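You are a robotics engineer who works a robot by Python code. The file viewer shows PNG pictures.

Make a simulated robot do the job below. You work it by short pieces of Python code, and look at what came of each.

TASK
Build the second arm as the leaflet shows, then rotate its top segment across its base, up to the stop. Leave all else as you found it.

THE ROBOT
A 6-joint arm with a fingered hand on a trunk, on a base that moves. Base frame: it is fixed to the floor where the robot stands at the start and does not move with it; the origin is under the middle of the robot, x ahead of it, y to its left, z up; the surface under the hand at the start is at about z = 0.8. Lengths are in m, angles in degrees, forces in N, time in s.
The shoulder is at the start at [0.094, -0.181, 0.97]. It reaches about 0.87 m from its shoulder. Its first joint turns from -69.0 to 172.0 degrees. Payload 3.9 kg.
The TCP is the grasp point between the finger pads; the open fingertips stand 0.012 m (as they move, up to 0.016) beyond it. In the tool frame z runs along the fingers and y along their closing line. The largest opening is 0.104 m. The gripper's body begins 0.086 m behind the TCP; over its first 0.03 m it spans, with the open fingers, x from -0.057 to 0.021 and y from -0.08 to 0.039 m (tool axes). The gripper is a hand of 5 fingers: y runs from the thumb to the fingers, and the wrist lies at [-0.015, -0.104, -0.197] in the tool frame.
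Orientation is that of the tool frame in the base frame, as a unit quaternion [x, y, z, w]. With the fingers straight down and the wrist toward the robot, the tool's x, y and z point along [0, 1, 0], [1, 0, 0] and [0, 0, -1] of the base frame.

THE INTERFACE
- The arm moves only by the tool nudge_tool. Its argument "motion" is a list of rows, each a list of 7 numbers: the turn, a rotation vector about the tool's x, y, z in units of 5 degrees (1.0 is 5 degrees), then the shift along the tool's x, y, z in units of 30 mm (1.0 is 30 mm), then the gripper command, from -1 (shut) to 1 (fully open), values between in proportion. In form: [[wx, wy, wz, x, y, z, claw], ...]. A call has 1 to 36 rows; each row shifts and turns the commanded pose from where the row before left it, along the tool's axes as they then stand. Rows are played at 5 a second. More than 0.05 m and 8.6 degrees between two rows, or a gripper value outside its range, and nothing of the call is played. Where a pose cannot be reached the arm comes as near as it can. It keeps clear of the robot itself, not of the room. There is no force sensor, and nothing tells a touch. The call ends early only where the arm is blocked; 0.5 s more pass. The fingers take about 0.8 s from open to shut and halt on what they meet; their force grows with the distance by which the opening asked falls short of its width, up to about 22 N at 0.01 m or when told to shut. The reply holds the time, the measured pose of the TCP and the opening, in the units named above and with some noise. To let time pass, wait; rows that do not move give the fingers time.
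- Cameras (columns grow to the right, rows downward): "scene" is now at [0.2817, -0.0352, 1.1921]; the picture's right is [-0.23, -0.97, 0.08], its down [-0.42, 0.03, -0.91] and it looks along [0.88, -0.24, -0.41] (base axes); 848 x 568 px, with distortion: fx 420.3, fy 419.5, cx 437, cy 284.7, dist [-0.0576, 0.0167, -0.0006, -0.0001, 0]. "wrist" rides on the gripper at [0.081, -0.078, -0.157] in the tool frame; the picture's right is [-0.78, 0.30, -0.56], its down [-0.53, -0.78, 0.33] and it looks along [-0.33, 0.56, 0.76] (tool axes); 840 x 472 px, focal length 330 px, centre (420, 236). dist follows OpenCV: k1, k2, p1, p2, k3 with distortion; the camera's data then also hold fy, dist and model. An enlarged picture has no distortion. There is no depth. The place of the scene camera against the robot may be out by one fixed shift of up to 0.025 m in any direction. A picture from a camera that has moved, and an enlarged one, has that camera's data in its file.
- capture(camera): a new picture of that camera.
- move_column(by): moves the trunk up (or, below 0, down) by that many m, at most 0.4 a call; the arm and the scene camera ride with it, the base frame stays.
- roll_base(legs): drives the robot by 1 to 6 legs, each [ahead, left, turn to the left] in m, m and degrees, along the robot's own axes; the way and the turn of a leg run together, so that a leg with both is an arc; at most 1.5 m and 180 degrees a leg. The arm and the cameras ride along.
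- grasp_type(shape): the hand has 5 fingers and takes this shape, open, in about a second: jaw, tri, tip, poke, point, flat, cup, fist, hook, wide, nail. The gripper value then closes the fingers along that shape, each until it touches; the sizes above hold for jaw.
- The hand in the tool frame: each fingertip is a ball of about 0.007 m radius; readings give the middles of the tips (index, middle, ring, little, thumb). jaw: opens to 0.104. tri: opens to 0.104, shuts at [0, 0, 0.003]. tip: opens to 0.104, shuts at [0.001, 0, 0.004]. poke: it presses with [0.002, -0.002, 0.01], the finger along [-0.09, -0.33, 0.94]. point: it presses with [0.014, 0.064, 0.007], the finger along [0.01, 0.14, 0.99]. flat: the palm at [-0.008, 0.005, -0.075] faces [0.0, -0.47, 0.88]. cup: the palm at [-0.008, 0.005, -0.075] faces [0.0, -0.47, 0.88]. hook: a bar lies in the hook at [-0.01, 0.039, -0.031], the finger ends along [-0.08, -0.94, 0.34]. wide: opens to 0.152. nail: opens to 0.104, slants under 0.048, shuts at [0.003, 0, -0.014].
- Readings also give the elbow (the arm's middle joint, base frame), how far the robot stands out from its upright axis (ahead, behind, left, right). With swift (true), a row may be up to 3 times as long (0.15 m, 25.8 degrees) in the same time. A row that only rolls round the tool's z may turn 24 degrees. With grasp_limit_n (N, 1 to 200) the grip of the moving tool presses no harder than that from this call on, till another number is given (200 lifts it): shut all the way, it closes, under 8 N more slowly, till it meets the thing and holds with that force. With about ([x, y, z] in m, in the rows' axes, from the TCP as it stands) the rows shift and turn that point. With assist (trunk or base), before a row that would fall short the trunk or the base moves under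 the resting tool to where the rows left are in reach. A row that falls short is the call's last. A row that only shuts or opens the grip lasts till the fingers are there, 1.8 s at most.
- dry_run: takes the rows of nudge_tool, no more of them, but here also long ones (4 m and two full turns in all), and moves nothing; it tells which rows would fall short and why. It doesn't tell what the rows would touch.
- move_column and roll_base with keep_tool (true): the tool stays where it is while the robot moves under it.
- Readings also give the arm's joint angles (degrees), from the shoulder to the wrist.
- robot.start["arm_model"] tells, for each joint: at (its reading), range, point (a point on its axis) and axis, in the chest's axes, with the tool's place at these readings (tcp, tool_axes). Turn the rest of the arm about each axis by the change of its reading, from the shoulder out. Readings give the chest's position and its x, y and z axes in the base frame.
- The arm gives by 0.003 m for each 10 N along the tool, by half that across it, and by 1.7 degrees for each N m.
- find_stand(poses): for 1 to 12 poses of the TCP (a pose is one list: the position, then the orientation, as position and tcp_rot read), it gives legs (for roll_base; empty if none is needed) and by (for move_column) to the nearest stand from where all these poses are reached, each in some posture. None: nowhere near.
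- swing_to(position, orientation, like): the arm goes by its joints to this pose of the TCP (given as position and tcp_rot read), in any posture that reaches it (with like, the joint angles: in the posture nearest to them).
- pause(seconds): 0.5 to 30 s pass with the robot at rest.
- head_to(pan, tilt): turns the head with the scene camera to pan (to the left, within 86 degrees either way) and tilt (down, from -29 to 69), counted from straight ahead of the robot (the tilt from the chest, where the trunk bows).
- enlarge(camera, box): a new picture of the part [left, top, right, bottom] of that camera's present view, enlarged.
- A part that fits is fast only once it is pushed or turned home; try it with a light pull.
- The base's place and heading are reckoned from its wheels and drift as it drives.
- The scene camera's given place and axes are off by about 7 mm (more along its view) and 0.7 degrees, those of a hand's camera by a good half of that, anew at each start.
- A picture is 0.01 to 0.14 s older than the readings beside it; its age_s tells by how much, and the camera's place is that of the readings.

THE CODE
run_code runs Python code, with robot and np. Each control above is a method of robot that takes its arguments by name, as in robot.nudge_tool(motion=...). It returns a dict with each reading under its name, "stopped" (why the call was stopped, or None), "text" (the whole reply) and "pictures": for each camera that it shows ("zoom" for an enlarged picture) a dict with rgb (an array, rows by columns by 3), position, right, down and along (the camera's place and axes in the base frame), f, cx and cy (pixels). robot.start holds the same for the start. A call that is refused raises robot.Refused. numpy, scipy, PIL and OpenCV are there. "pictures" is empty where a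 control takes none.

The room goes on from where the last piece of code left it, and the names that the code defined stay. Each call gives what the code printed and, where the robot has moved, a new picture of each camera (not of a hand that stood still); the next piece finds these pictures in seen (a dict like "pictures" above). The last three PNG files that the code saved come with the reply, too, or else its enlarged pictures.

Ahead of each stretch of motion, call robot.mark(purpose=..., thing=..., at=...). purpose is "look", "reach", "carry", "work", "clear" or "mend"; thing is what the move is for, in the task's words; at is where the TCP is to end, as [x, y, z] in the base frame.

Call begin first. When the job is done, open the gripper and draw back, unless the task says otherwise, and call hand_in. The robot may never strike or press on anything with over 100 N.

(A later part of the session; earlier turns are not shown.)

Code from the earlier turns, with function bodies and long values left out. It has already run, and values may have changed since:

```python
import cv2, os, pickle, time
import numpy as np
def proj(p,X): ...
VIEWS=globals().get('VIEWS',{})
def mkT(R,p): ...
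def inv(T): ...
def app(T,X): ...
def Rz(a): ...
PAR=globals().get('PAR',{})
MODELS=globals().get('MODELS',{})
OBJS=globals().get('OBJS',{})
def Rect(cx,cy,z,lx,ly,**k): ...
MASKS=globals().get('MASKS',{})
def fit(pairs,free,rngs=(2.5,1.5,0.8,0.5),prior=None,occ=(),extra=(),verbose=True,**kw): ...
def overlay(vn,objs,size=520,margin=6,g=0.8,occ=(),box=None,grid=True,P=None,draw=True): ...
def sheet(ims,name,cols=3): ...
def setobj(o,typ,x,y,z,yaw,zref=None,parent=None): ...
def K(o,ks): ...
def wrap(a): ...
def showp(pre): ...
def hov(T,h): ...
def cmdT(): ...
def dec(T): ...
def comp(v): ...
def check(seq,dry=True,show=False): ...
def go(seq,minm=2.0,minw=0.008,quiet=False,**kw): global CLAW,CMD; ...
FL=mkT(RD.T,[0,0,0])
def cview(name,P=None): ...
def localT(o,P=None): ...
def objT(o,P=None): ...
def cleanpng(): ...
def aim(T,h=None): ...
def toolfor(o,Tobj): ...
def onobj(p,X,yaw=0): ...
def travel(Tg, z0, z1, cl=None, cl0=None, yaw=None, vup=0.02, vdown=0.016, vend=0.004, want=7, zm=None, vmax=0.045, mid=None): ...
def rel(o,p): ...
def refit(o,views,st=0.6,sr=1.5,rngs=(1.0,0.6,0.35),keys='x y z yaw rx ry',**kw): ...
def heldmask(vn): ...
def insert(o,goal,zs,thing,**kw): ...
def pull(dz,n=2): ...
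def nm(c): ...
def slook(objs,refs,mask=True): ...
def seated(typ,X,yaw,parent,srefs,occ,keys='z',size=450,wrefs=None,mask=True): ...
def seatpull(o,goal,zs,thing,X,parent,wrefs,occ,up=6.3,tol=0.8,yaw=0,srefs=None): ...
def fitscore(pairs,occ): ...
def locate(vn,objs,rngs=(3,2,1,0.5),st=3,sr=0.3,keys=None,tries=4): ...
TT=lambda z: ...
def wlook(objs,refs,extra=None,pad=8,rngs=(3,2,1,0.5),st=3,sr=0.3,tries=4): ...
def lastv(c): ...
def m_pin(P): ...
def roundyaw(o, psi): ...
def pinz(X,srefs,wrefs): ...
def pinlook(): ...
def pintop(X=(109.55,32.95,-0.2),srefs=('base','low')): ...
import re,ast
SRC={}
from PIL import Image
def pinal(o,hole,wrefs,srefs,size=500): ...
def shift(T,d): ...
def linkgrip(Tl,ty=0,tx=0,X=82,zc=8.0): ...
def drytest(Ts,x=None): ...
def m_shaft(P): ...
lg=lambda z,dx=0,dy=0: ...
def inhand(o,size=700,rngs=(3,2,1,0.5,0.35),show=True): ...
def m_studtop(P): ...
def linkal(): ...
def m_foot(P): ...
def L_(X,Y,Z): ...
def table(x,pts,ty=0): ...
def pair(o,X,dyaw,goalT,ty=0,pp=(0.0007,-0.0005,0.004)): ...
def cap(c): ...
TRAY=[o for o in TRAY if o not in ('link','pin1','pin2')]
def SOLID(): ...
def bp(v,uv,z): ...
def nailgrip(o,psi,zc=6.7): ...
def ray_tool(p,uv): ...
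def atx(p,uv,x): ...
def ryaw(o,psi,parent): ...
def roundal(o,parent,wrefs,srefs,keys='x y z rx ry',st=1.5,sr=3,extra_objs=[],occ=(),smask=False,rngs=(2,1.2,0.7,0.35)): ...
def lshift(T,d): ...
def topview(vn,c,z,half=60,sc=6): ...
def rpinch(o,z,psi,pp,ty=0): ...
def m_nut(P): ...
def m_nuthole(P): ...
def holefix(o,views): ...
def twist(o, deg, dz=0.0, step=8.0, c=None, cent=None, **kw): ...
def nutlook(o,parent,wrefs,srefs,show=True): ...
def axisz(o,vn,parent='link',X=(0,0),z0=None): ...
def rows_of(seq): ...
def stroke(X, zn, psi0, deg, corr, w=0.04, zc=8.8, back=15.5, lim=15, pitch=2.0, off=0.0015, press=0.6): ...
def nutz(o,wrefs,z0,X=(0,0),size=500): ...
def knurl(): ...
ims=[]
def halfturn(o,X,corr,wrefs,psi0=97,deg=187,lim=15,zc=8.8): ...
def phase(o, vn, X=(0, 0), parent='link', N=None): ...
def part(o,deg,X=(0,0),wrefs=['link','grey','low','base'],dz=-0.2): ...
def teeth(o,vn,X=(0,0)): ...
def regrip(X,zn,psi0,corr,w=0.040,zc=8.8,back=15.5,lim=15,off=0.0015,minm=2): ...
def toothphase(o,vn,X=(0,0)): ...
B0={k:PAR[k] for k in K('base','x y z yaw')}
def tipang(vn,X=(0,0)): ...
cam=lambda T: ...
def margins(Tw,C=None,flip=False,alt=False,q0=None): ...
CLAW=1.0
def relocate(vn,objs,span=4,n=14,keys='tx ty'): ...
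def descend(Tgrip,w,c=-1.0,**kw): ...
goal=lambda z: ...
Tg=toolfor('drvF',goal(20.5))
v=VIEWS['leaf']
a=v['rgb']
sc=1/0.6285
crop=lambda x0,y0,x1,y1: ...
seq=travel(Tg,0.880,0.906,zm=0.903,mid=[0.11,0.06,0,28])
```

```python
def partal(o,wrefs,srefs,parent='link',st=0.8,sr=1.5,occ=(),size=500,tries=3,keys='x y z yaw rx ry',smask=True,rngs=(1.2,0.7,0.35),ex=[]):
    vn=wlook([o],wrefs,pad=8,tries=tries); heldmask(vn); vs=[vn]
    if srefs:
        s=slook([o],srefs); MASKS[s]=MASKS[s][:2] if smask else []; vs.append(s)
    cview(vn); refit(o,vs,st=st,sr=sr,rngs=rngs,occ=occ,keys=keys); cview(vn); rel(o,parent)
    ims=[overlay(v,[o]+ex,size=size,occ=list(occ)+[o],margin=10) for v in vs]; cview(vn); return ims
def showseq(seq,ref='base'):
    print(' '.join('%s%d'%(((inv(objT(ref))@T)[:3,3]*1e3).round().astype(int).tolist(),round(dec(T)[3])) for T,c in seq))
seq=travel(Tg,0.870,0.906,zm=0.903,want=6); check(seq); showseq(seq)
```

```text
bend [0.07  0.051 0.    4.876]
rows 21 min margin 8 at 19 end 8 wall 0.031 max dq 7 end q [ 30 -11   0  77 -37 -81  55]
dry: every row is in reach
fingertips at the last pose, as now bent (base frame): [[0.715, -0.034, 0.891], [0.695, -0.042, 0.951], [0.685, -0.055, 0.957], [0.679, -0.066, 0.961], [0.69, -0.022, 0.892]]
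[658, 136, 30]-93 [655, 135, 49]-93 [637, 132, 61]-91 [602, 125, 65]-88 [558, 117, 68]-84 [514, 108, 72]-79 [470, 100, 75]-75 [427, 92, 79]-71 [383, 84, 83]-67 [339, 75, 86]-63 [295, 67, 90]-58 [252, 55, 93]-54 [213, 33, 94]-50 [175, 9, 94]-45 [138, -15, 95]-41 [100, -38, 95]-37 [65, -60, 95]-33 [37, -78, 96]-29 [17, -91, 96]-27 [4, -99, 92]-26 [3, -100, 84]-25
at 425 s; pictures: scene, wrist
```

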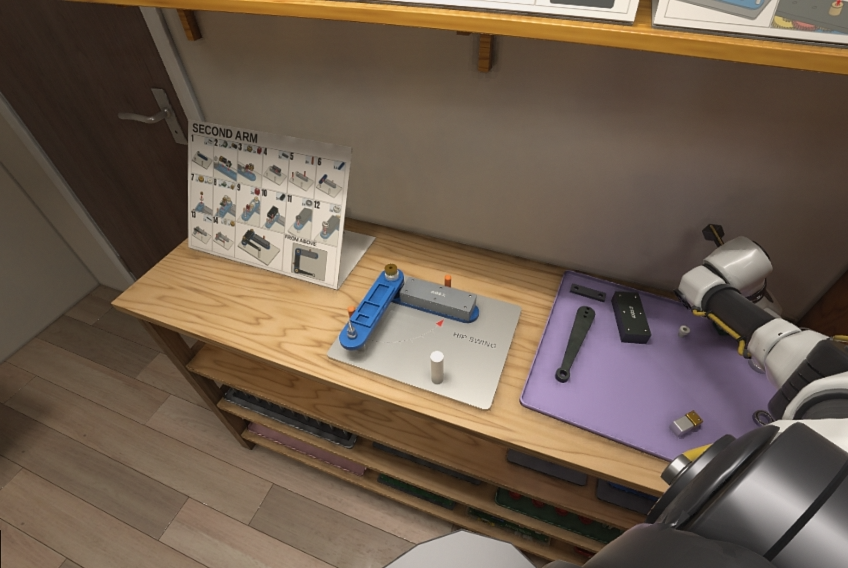

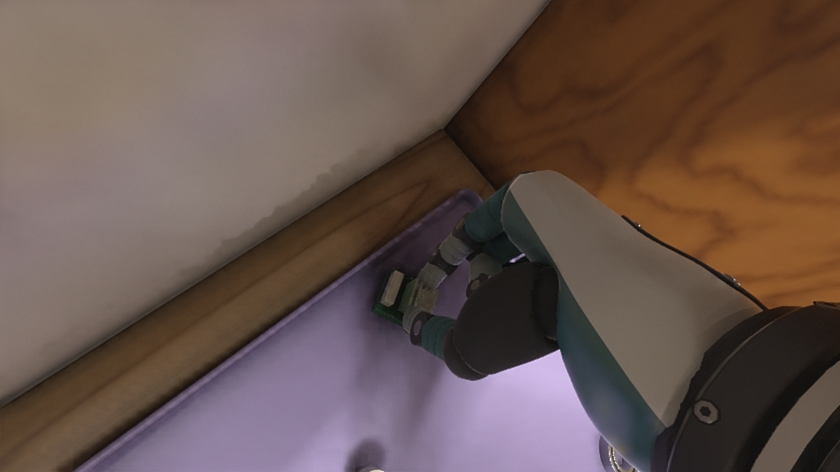

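```python
go(seq)
ims=partal('drvF',['link','grey','low','base','nutL','wash'],None)
ims.append(overlay(lastv('w'),['link','grey','nutL','pin1'],size=700,occ=['drvF','nutL','link'])); v=cview(lastv('w'))
cleanpng(); sheet(ims,'m.png',cols=3)
```

```text
rows 21 min margin 8 at 19 end 8 wall 0.031 max dq 7 end q [ 30 -11   0  77 -37 -81  55]
t 430.1 pos [700.4 -26.3 893.3] yaw -25.3 z-axis [ 0.036  0.082 -0.996] w 0.0169 q [29.1, -10.9, 0.0, 78.7, -37.3, -81.2, 54.7] stopped None
   meas-cmd mm [-1.89  0.82 -0.58] deg(tool) [ 0.21  0.18 -0.13]
H109.tx=0.63(0.04) H109.ty=-4.57(0.06) H109.tz=-1.39(0.12) H109.rx=-0.16(0.08) H109.ry=0.10(0.06) H109.rz=0.60(0.03)
  res: w166/link n1018 m0.07 w166/grey n6 m0.07 w166/low n41 m0.10 w166/base n35 m0.16 w166/nutL n127 m0.16 w166/wash n97 m0.03
drvF.x=-1.90(0.19) drvF.y=3.89(0.15) drvF.z=-21.48(0.36) drvF.yaw=-178.52(0.28) drvF.rx=-5.91(0.36) drvF.ry=1.47(0.54)
  res: w166/drvF n481 m0.04
drvF in link: xyz [99.35  1.47 19.55] yaw 2.04 lean x -1.44 y -1.17 deg
Traceback (most recent call last):
  File "code207", line 2, in <module>
    ims=partal('drvF',['link','grey','low','base','nutL','wash'],None)
  File "code206", line 6, in partal
    ims=[overlay(v,[o]+ex,size=size,occ=list(occ)+[o],margin=10) for v in vs]; cview(vn); return ims
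         ~~~~~~~^^^^^^^^^^^^^^^^^^^^^^^^^^^^^^^^^^^^^^^^^^^^^^^^
TypeError: <lambda>() missing 1 required positional argument: 'y1'
at 430 s; pictures: scene, wrist, 2706_zoom.png, 2707_zoom.png, 2708_zoom.png
```

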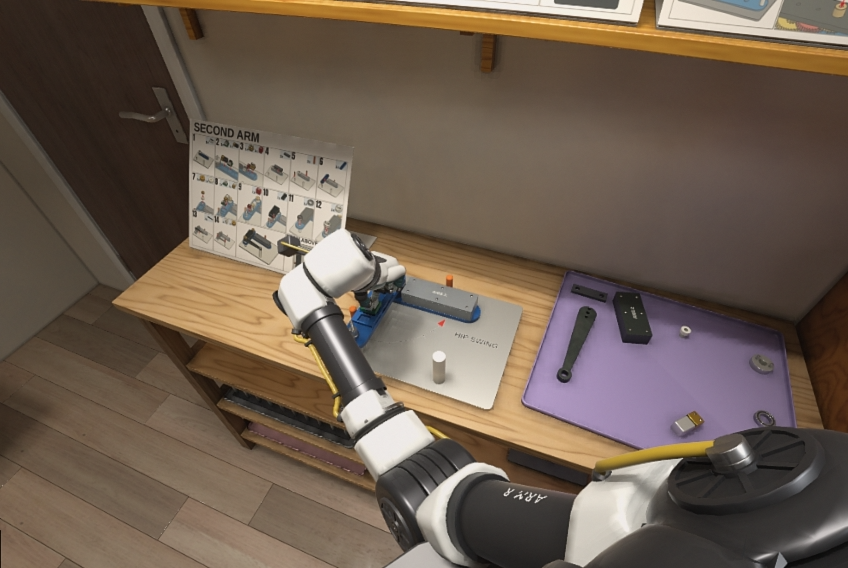

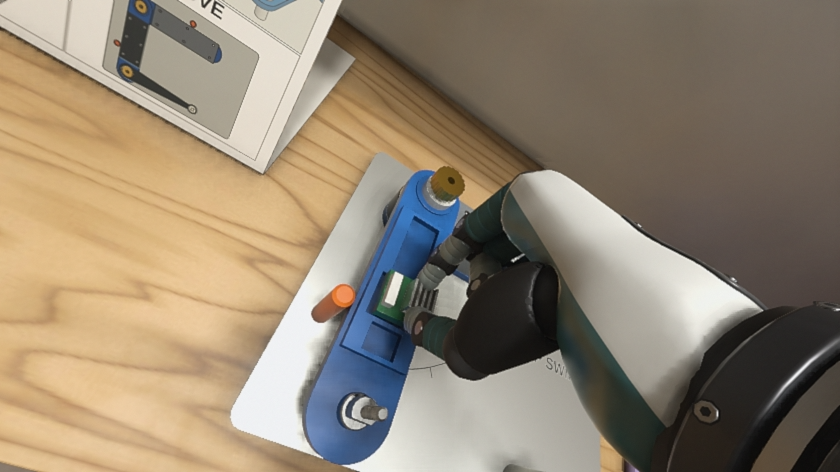

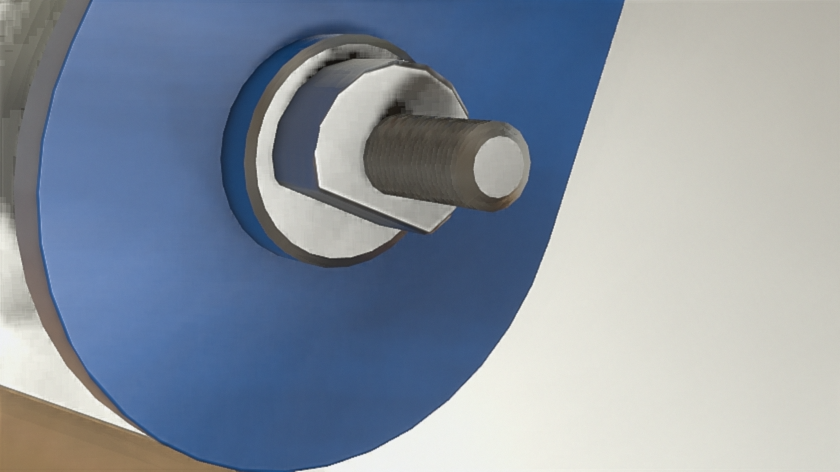

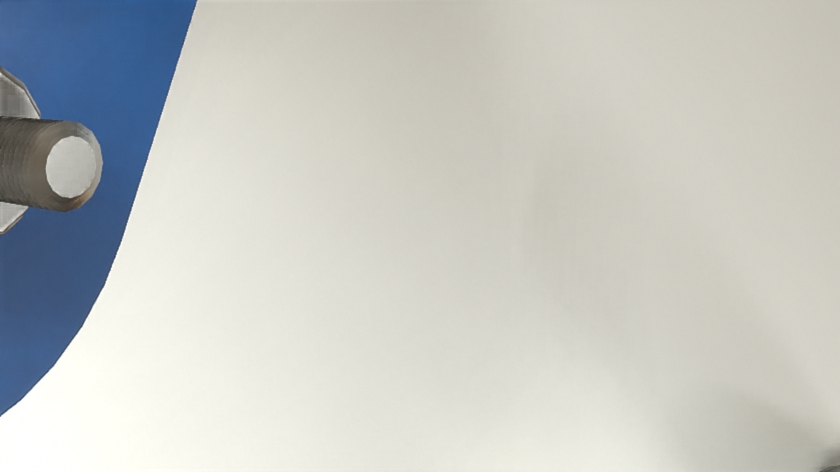

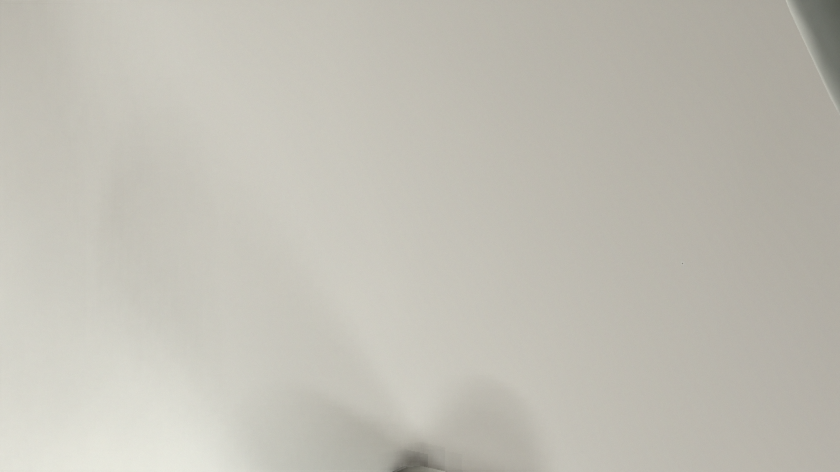

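```python
bad=[n for n in SRC if n in globals() and (not callable(globals()[n]) or getattr(globals()[n],'__code__',None) is not None and globals()[n].__code__.co_filename.startswith('code') and int(re.findall(r'\d+',globals()[n].__code__.co_filename)[0])>103)]
print(bad)
exec(SRC['crop'][1],globals())
vn=lastv('w')
ims=[overlay(vn,['drvF'],size=500,margin=10),overlay(vn,['link','grey','nutL','pin1'],size=700,occ=['drvF','nutL','link'])]; v=cview(vn)
cleanpng(); sheet(ims,'m.png',cols=3)
```

```text
['crop', 'margins', 'm_nut', 'rows_of', 'SOLID']
at 430 s; pictures: m.png
```

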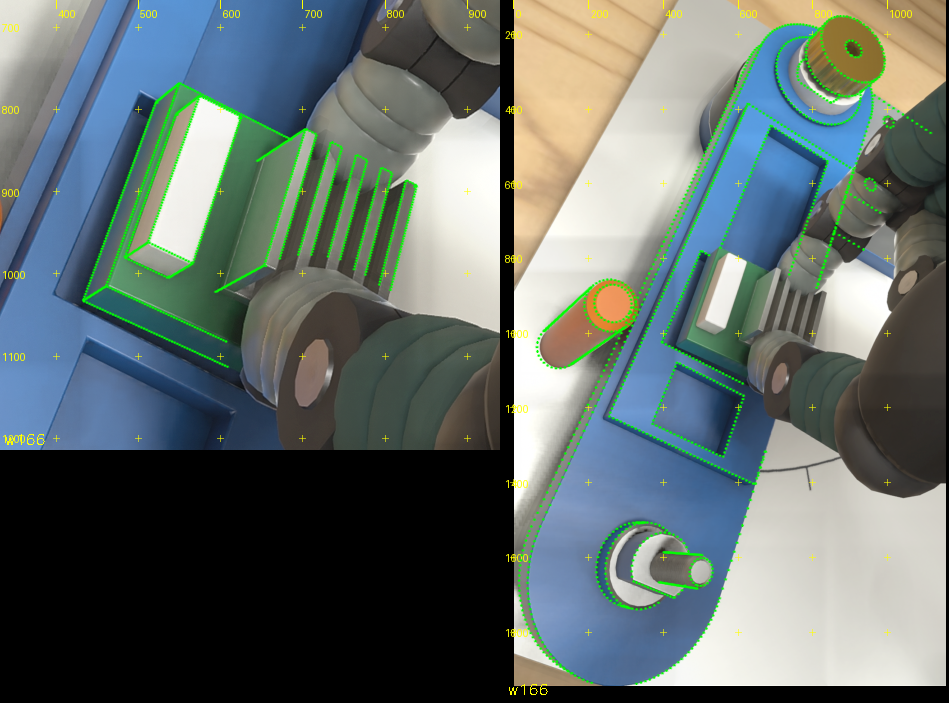

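```python
def hoverto(o,Tobj,thing,n=2):
    Tg=aim(toolfor(o,Tobj)); robot.mark(purpose='carry',thing=thing,at=[float(x) for x in Tg[:3,3]])
    a_=dec(cmdT()); g_=dec(Tg); g_[3]=a_[3]+wrap(g_[3]-a_[3]); mid=g_.copy(); mid[2]=(a_[2]+g_[2])/2
    return go([(comp(mid),CLAW),(Tg,CLAW)])
hoverto('drvF',goal(17.2),'second driver')
WR=['link','low','base','nutL','wash']
ims=partal('drvF',WR,['base','grey','pin2'],tries=2)
cleanpng(); sheet(ims,'m.png',cols=3)
```

```text
rows 2 min margin 8 at 0 end 8 wall 0.256 max dq 3 end q [ 29 -11   0  78 -39 -80  58]
t 430.7 pos [701.3 -26.1 892.3] yaw -27.5 z-axis [ 0.068  0.084 -0.994] w 0.0169 q [28.4, -11.5, 0.0, 78.3, -39.6, -79.9, 57.9] stopped None
   meas-cmd mm [-1.26  0.06  0.85] deg(tool) [ 0.22 -0.02 -0.02]
H110.tx=0.64(0.03) H110.ty=-4.38(0.05) H110.tz=-0.26(0.11) H110.rx=-0.15(0.08) H110.ry=0.21(0.05) H110.rz=0.42(0.03)
  res: w167/link n1020 m0.07 w167/low n41 m0.10 w167/base n53 m0.16 w167/nutL n128 m0.16 w167/wash n99 m0.03
s168.tx=0.72(0.24) s168.ty=0.44(0.31) s168.tz=-0.41(0.32) s168.rx=-0.01(0.02) s168.ry=0.02(0.02) s168.rz=0.07(0.02)
  res: s168/base n437 m0.11 s168/grey n553 m0.18 s168/pin2 n150 m0.15
drvF.x=-2.44(0.09) drvF.y=4.23(0.07) drvF.z=-20.63(0.07) drvF.yaw=-178.80(0.20) drvF.rx=-6.15(0.24) drvF.ry=1.88(0.44)
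  res: w167/drvF n484 m0.06 s168/drvF n215 m0.06
drvF in link: xyz [99.42 -0.44 19.2 ] yaw -0.45 lean x -0.52 y -0.27 deg
at 431 s; pictures: scene, wrist, m.png
```

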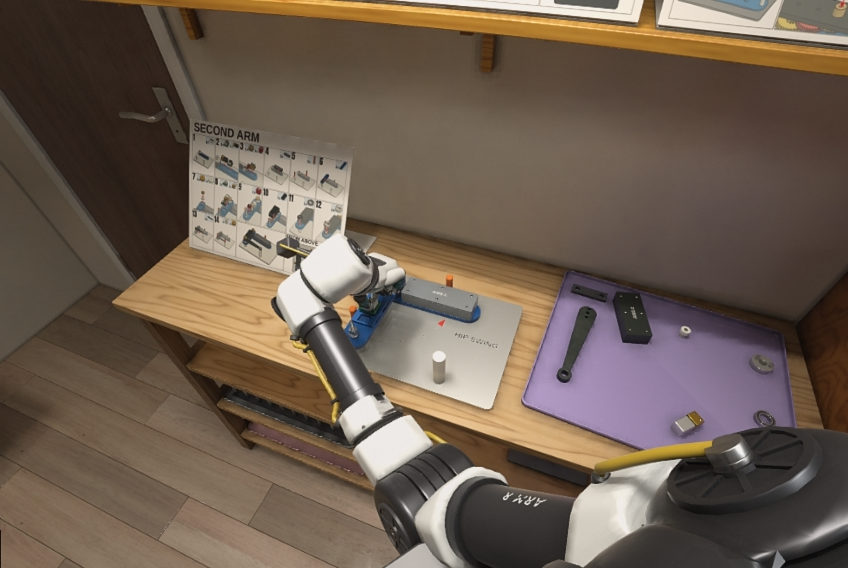

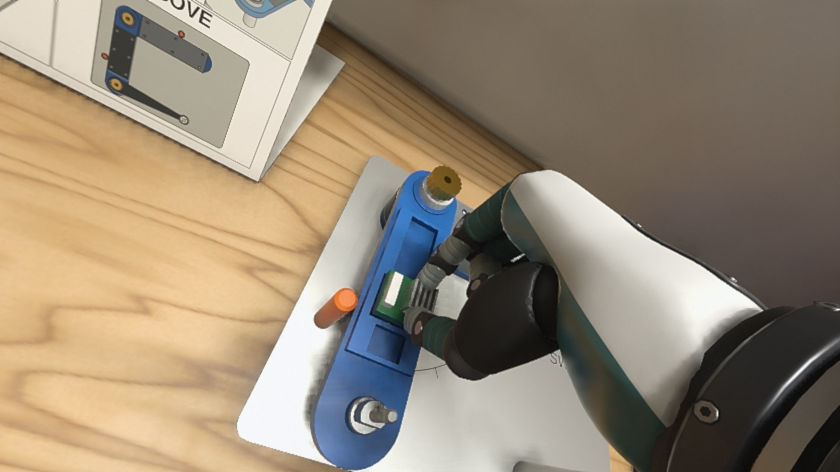

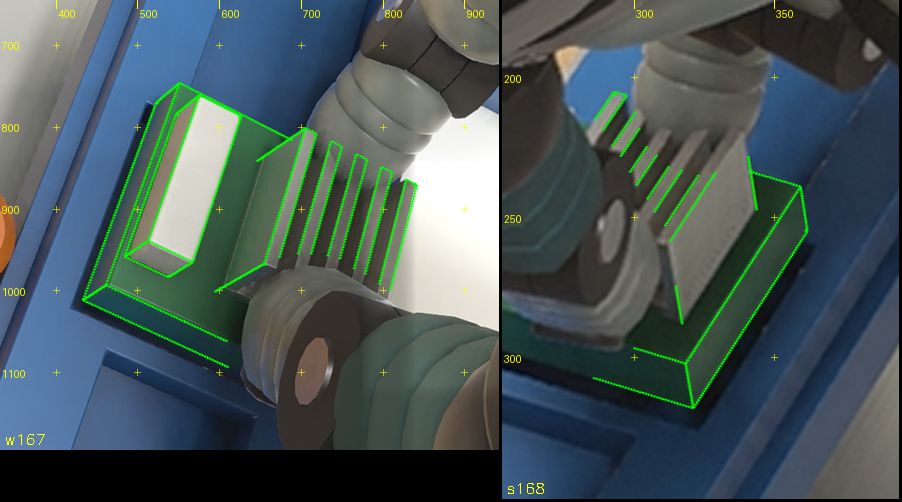

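```python
zp=insert('drvF',goal,[17.4,16.0,14.6,12.6,10.4,8.0,5.8],'second driver')
ims=partal('drvF',WR,['base','grey','pin2'],tries=2,st=1.5,sr=2,occ=['link'],rngs=(2,1.2,0.7,0.35))
cleanpng(); sheet(ims,'m.png',cols=3)
```

```text
rows 7 min margin 8 at 0 end 8 wall 0.255 max dq 1 end q [ 28 -11   0  77 -39 -77  59]
t 432.6 pos [701.9 -27.7 881.7] yaw -27.3 z-axis [ 0.083  0.086 -0.993] w 0.0174 q [27.4, -11.1, 0.0, 77.7, -39.6, -77.5, 58.7] stopped None
   meas-cmd mm [-0.89 -0.85  3.67] deg(tool) [-0.01  0.19  0.19]
by the readings the part is at z 8.60 (asked 5.8)
H111.tx=1.27(0.03) H111.ty=-5.21(0.04) H111.tz=3.85(0.09) H111.rx=-0.19(0.06) H111.ry=-0.14(0.05) H111.rz=-0.22(0.02)
  res: w169/link n1000 m0.06 w169/low n40 m0.08 w169/base n73 m0.07 w169/nutL n129 m0.15 w169/wash n98 m0.04
s170.tx=0.70(0.24) s170.ty=0.42(0.31) s170.tz=-0.37(0.31) s170.rx=-0.01(0.02) s170.ry=0.01(0.02) s170.rz=0.06(0.02)
  res: s170/base n437 m0.11 s170/grey n544 m0.16 s170/pin2 n152 m0.13
drvF.x=-3.29(0.12) drvF.y=4.31(0.12) drvF.z=-20.87(0.08) drvF.yaw=-177.34(0.24) drvF.rx=-6.64(0.36) drvF.ry=1.64(0.46)
  res: w169/drvF n419 m0.04 s170/drvF n176 m0.06
drvF in link: xyz [98.49  0.29  9.64] yaw 0.81 lean x 0.56 y -0.38 deg
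at 433 s; pictures: scene, wrist, m.png
```

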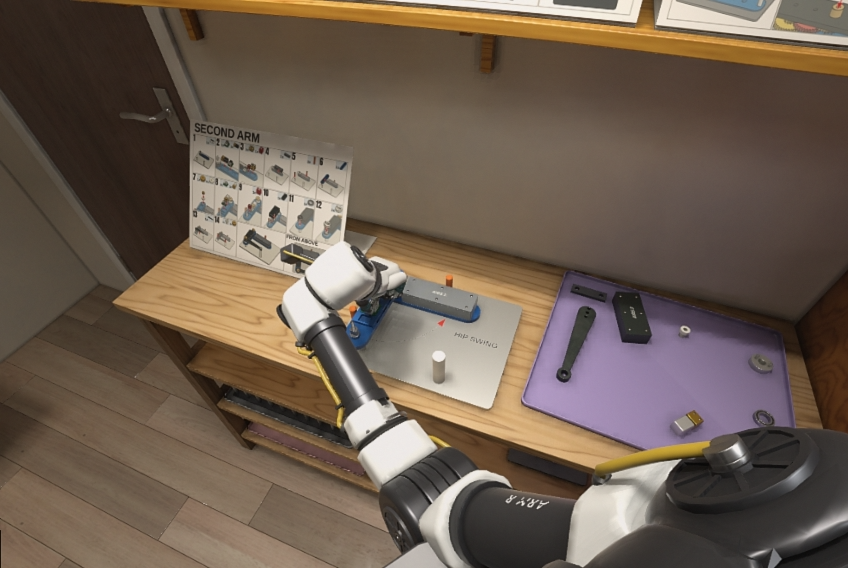

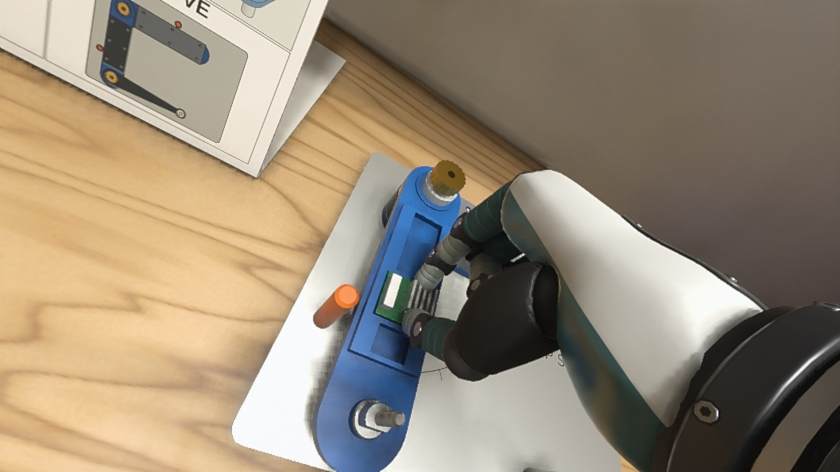

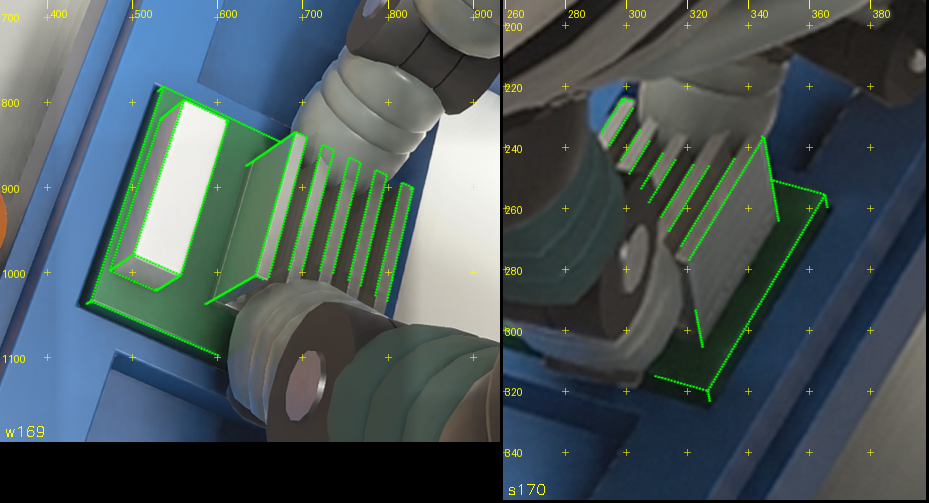

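```python
pull(6.8)
ims=partal('drvF',WR,['base','grey','pin2'],tries=2,st=1.5,sr=2,occ=['link'],rngs=(2,1.2,0.7,0.35))
cleanpng(); sheet(ims,'m.png',cols=3)
```

```text
rows 3 min margin 8 at 2 end 8 wall 0.255 max dq 2 end q [ 28 -11   0  76 -39 -77  59]
pull 6.8 mm: hand moved [-0.4  0.3  3.1] w 0.0166
H112.tx=0.64(0.03) H112.ty=-5.24(0.04) H112.tz=-0.84(0.08) H112.rx=-0.25(0.06) H112.ry=0.13(0.04) H112.rz=-0.19(0.02)
  res: w171/link n995 m0.06 w171/low n42 m0.10 w171/base n82 m0.04 w171/nutL n130 m0.17 w171/wash n94 m0.03
s172.tx=0.61(0.24) s172.ty=0.49(0.31) s172.tz=-0.39(0.31) s172.rx=-0.01(0.02) s172.ry=0.02(0.02) s172.rz=0.07(0.02)
  res: s172/base n437 m0.10 s172/grey n545 m0.16 s172/pin2 n152 m0.17
drvF.x=-2.85(0.12) drvF.y=4.78(0.12) drvF.z=-21.61(0.08) drvF.yaw=-176.76(0.24) drvF.rx=-6.89(0.36) drvF.ry=1.69(0.50)
  res: w171/drvF n410 m0.04 s172/drvF n185 m0.06
drvF in link: xyz [98.65  0.12 11.08] yaw 1.41 lean x 0.29 y -0.80 deg
at 433 s; pictures: scene, wrist, m.png
```

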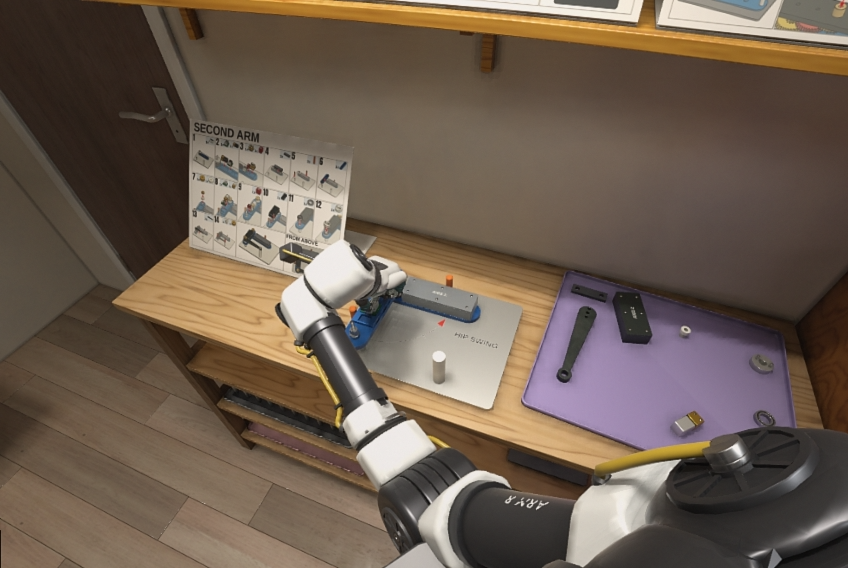

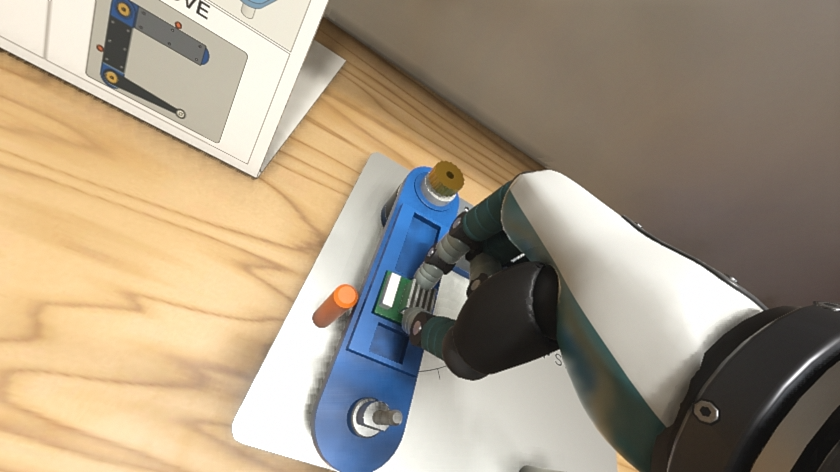

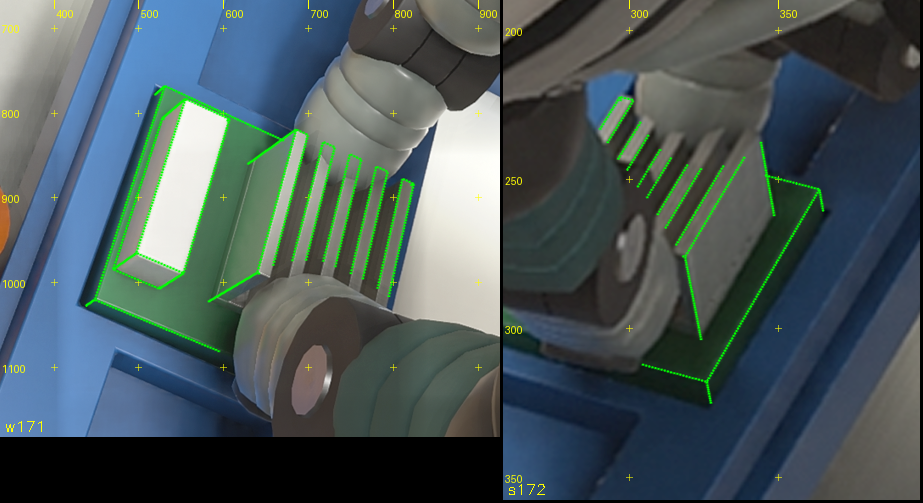

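```python
def m_floor(P): return [Rect(P['l.p%dx'%i],0,P['l.fz'],P['l.p%dl'%i],P['l.p%dw'%i]) for i in (1,2,3)]
MODELS['floor']=m_floor; setobj('floor','floor',0,0,0,0,parent='link')
B1={k:PAR[k] for k in K('base','x y z yaw')}; PAR.update(B0)
ims=[]
for z in (8.6,9.6):
    PAR['l.fz']=z
    v=cview('w143'); c=proj(v,L_(110,0,12)); ims.append(overlay('w143',['floor'],size=520,box=[c[0]-220,c[1]-220,c[0]+220,c[1]+220]))
    v=cview('s117'); c=proj(v,L_(110,0,12)); ims.append(overlay('s117',['floor'],size=520,box=[c[0]-100,c[1]-100,c[0]+100,c[1]+100]))
    v=cview('w139'); c=proj(v,L_(110,0,12)); ims.append(overlay('w139',['floor'],size=520,box=[c[0]-420,c[1]-420,c[0]+420,c[1]+420]))
PAR.update(B1); v=cview(lastv('w'))
cleanpng(); sheet(ims,'m.png',cols=3)
```

```text
at 433 s; pictures: m.png
```

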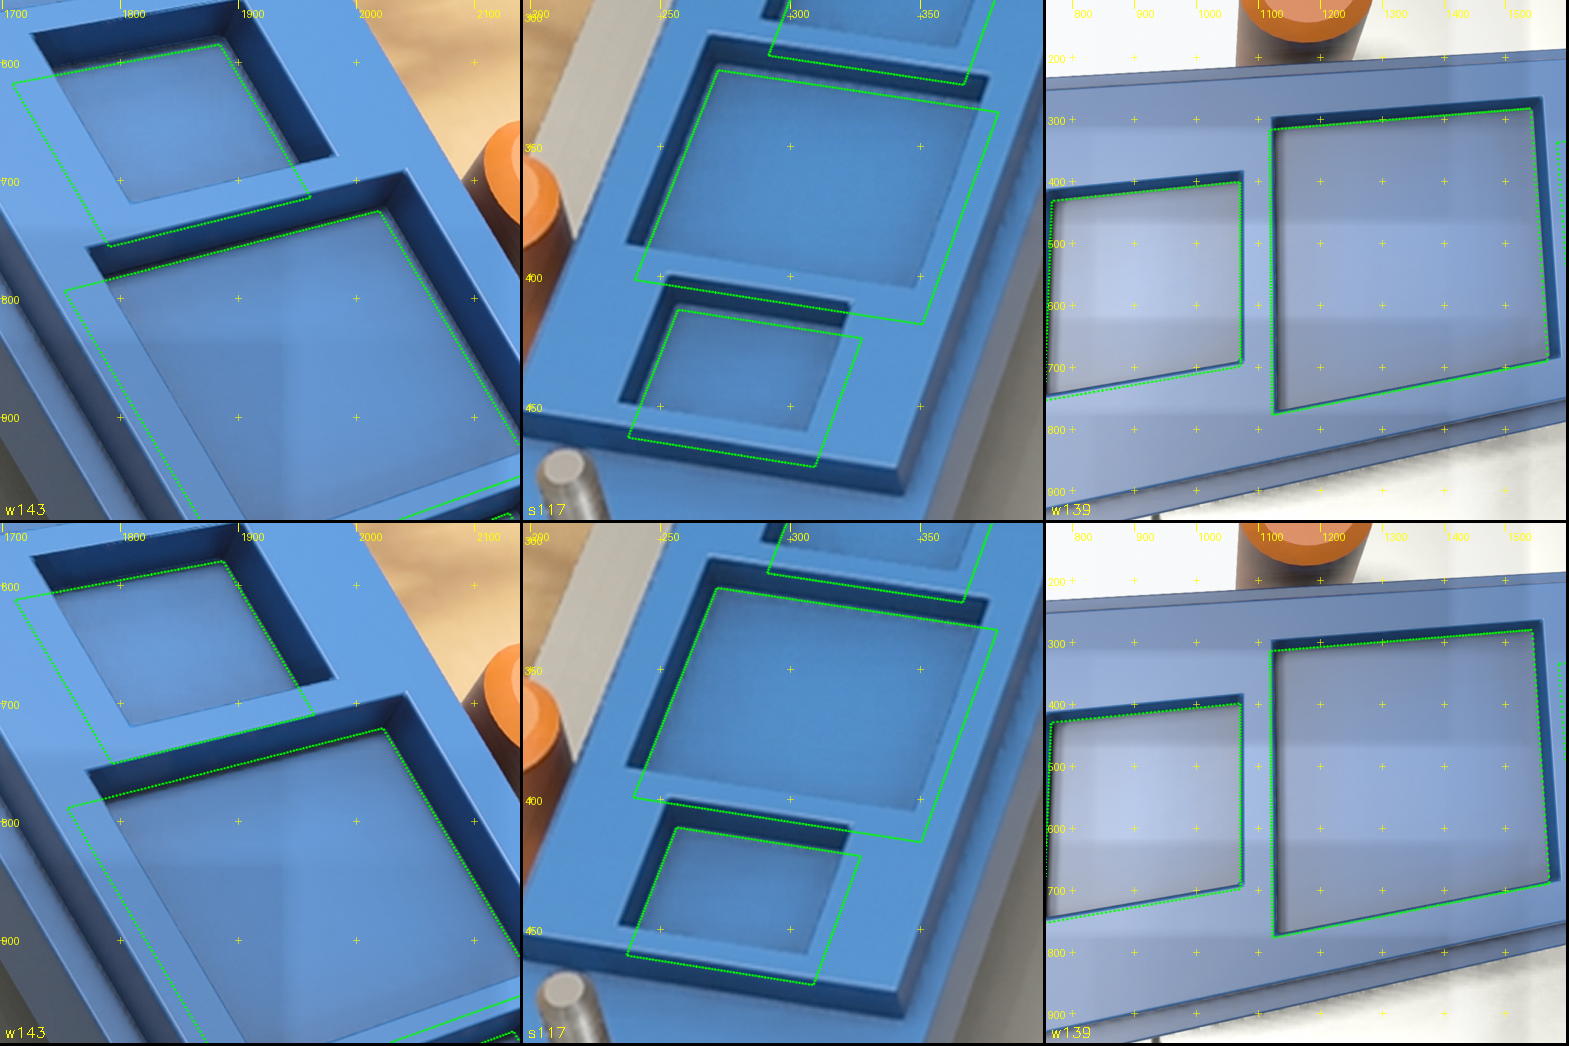

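```python
v=cview(lastv('w'))
T1=aim(toolfor('drvF',goal(9.7))); 
# keep the present lateral command, correct the yaw only
c=app(cmdT()@FL@localT('drvF'),np.zeros(3)); M=mkT(np.eye(3),c)@mkT(Rz(-1.2),np.zeros(3))@mkT(np.eye(3),-c); T0=M@cmdT()
robot.mark(purpose='work',thing='second driver',at=[float(x) for x in hov(T0,-0.0095)[:3,3]])
go([(hov(T0,-h*1e-3),CLAW) for h in (2.5,5,7.5,9.5,9.5)])
ims=partal('drvF',WR,['base','grey','pin2'],tries=2,st=1.5,sr=2,occ=['link'],rngs=(2,1.2,0.7,0.35))
cleanpng(); sheet(ims,'m.png',cols=3)
```

```text
rows 5 min margin 8 at 0 end 8 wall 0.255 max dq 2 end q [ 28 -11   0  75 -40 -77  61]
t 434.4 pos [701.1 -27.2 882.3] yaw -28.2 z-axis [ 0.087  0.085 -0.993] w 0.0167 q [27.7, -11.3, 0.0, 77.0, -40.3, -77.8, 60.0] stopped None
   meas-cmd mm [-1.54 -0.39  6.97] deg(tool) [-0.08  0.25 -0.09]
H113.tx=0.69(0.03) H113.ty=-5.45(0.05) H113.tz=6.57(0.11) H113.rx=-0.08(0.07) H113.ry=-0.05(0.06) H113.rz=0.44(0.03)
  res: w173/link n1003 m0.06 w173/low n42 m0.06 w173/base n56 m0.19 w173/nutL n128 m0.16 w173/wash n98 m0.03
s174.tx=0.71(0.24) s174.ty=0.43(0.31) s174.tz=-0.37(0.31) s174.rx=-0.01(0.02) s174.ry=0.01(0.02) s174.rz=0.07(0.02)
  res: s174/base n439 m0.11 s174/grey n548 m0.15 s174/pin2 n151 m0.13
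drvF.x=-2.54(0.14) drvF.y=4.65(0.14) drvF.z=-21.44(0.09) drvF.yaw=-176.66(0.28) drvF.rx=-6.42(0.43) drvF.ry=1.97(0.52)
  res: w173/drvF n418 m0.05 s174/drvF n168 m0.18
drvF in link: xyz [98.27  0.39  9.18] yaw 0.97 lean x 0.11 y -0.09 deg
at 434 s; pictures: scene, wrist, m.png
```

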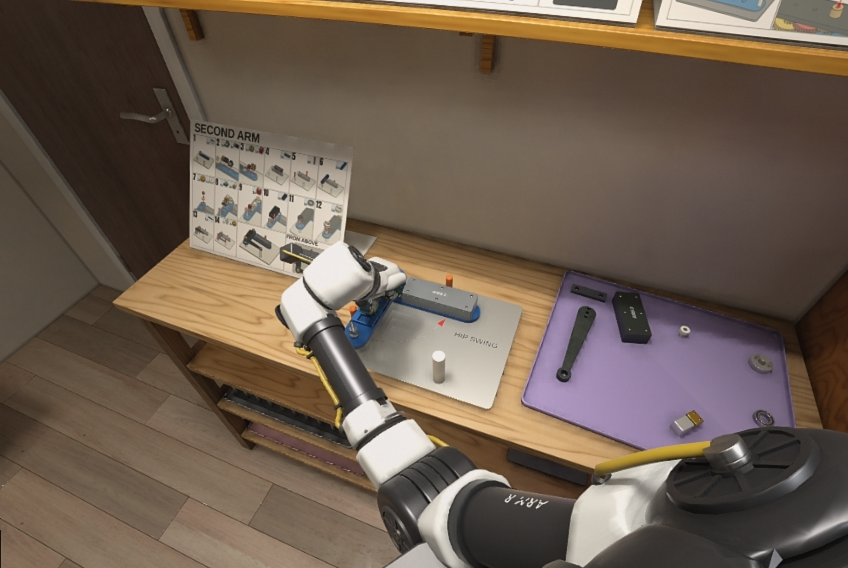

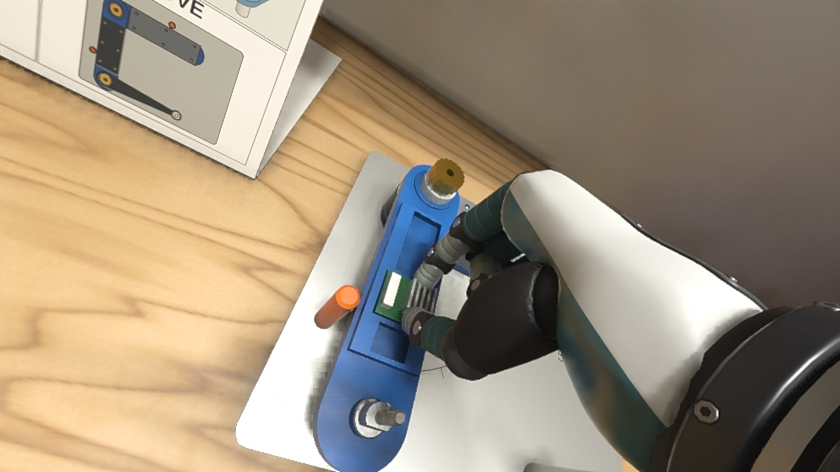

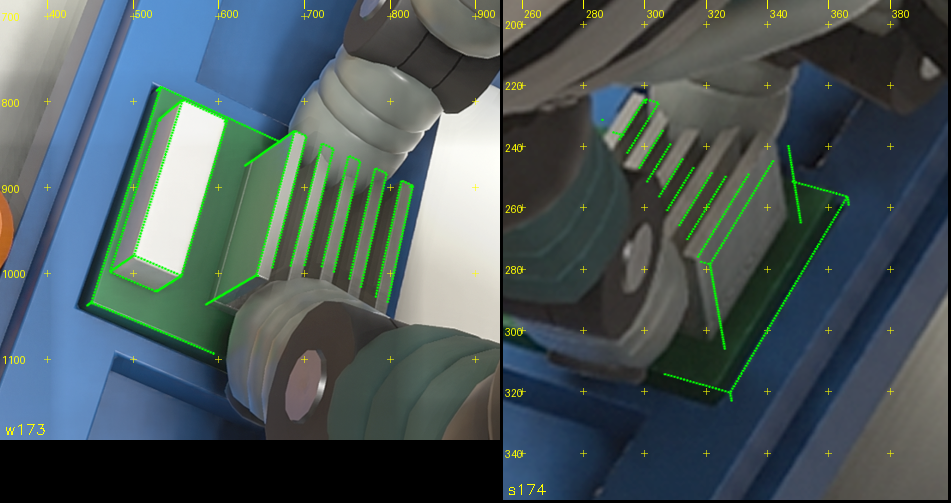

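```python
pull(9.7)
def seatfit(o,wrefs,X,yaw,parent='link',occ=['link'],size=500,zs=(0,1,2,3),scene=None):
    vn=wlook([o],wrefs,pad=8,tries=2); heldmask(vn); vs=[vn]
    if scene: s=slook([o],scene); MASKS[s]=MASKS[s][:2]; vs.append(s)
    best=None
    for dz in zs:
        setobj('chk',OBJS[o],X[0],X[1],X[2]+dz,yaw,parent=parent)
        fit([(v,'chk') for v in vs],K('chk','x y z yaw'),prior={'chk.x':(X[0],0.4),'chk.y':(X[1],0.4)},rngs=(0.8,0.5,0.3),occ=occ,verbose=False); s_=fitscore([(v,'chk') for v in vs],occ)
        if best is None or s_>best[0]: best=(s_,{k:PAR[k] for k in K('chk','x y z yaw')})
    PAR.update(best[1]); showp('chk.'); ims=[overlay(v,['chk'],size=size,occ=occ,margin=8) for v in vs]; cview(vn); return ims
cleanpng(); sheet(seatfit('drvF',WR,(98.78,0,9.5),0,scene=['base','grey','pin2']),'m.png',cols=3)
```

```text
rows 3 min margin 8 at 1 end 8 wall 0.255 max dq 2 end q [ 28 -11   0  76 -40 -78  60]
pull 9.7 mm: hand moved [ 0.1 -0.1  1. ] w 0.0166
H114.tx=0.56(0.03) H114.ty=-5.66(0.05) H114.tz=-2.17(0.10) H114.rx=-0.18(0.07) H114.ry=0.35(0.05) H114.rz=0.54(0.03)
  res: w175/link n1015 m0.07 w175/low n42 m0.10 w175/base n59 m0.15 w175/nutL n128 m0.17 w175/wash n97 m0.03
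s176.tx=0.54(0.24) s176.ty=0.42(0.31) s176.tz=-0.26(0.31) s176.rx=-0.01(0.02) s176.ry=0.02(0.02) s176.rz=0.07(0.02)
  res: s176/base n445 m0.10 s176/grey n549 m0.16 s176/pin2 n151 m0.12
chk.x=99.2 chk.y=-0.3 chk.z=10.9 chk.yaw=0.9
at 435 s; pictures: scene, wrist, m.png
```

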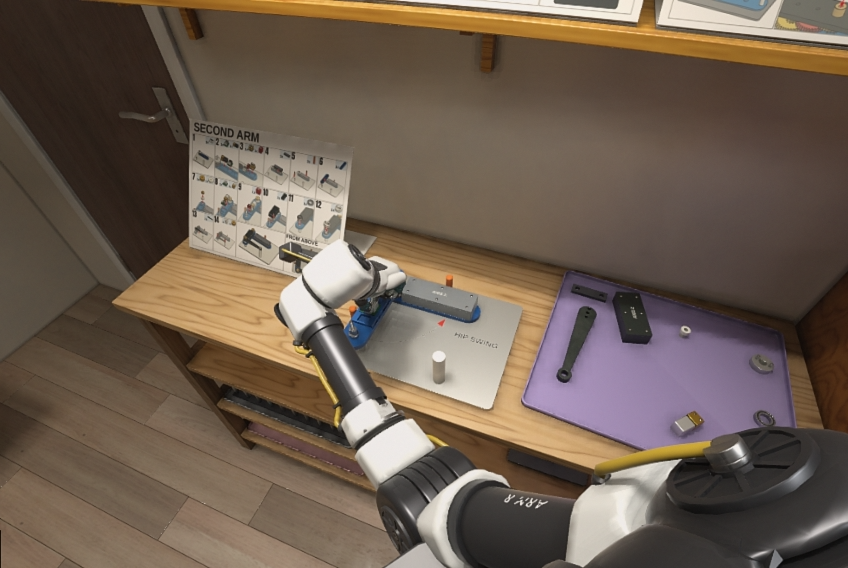

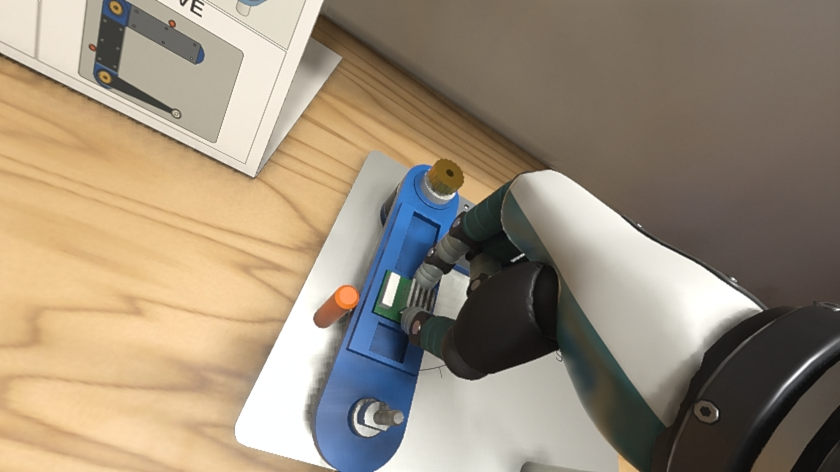

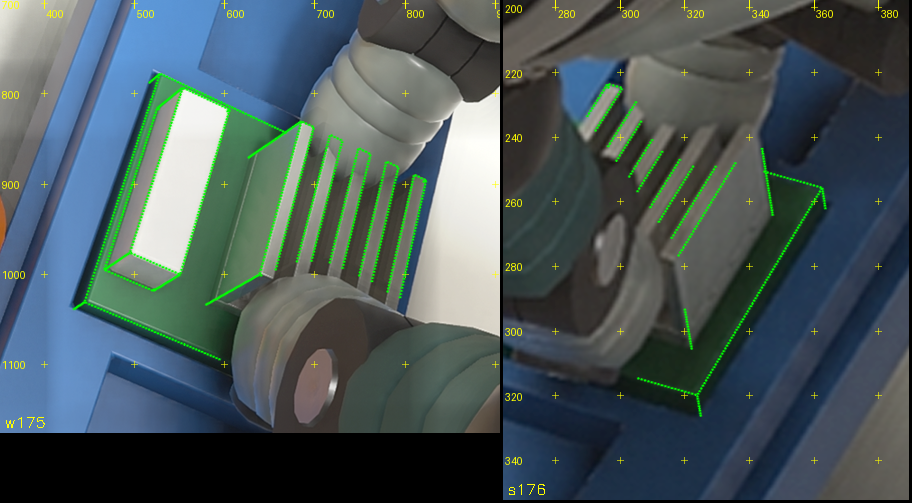

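```python
ims=[]
for v in ('w169','w171','w173','w175'):
    best=None
    for z0 in (9.3,10,10.7,11.4):
        setobj('chk','drv',98.78,0,z0,0.9,parent='link'); fit([(v,'chk')],K('chk','x z yaw rx ry'),prior={'chk.rx':(0,1),'chk.ry':(0,1)},rngs=(0.8,0.5,0.3),occ=['link'],verbose=False); s_=fitscore([(v,'chk')],['link'])
        if best is None or s_>best[0]: best=(s_,{k:round(PAR[k],2) for k in K('chk','x z yaw rx ry')})
    print(v,round(best[0]),best[1])
for v in ('s170','s172','s174','s176'):
    vv=cview(v); c=proj(vv,L_(98.8,5,24)); ims.append(cv2.resize(cv2.getRectSubPix(vv['rgb'],(100,100),(float(c[0]),float(c[1]))),(400,400),interpolation=cv2.INTER_CUBIC))
    for k in range(0,400,40): ims[-1][k,::4]=(255,255,0)
cleanpng(); sheet([np.clip(i*1.5,0,255).astype(np.uint8) for i in ims],'m.png',cols=4); v=cview('w175')
```

```text
w169 365 {'chk.x': np.float64(98.88), 'chk.z': np.float64(10.11), 'chk.yaw': np.float64(0.67), 'chk.rx': np.float64(0.05), 'chk.ry': np.float64(-0.03)}
w171 361 {'chk.x': np.float64(98.77), 'chk.z': np.float64(11.13), 'chk.yaw': np.float64(1.33), 'chk.rx': np.float64(0.48), 'chk.ry': np.float64(-0.06)}
w173 367 {'chk.x': np.float64(98.82), 'chk.z': np.float64(10.18), 'chk.yaw': np.float64(0.9), 'chk.rx': np.float64(0.12), 'chk.ry': np.float64(-0.18)}
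w175 358 {'chk.x': np.float64(98.83), 'chk.z': np.float64(10.16), 'chk.yaw': np.float64(0.86), 'chk.rx': np.float64(0.12), 'chk.ry': np.float64(-0.18)}
at 435 s; pictures: m.png
```

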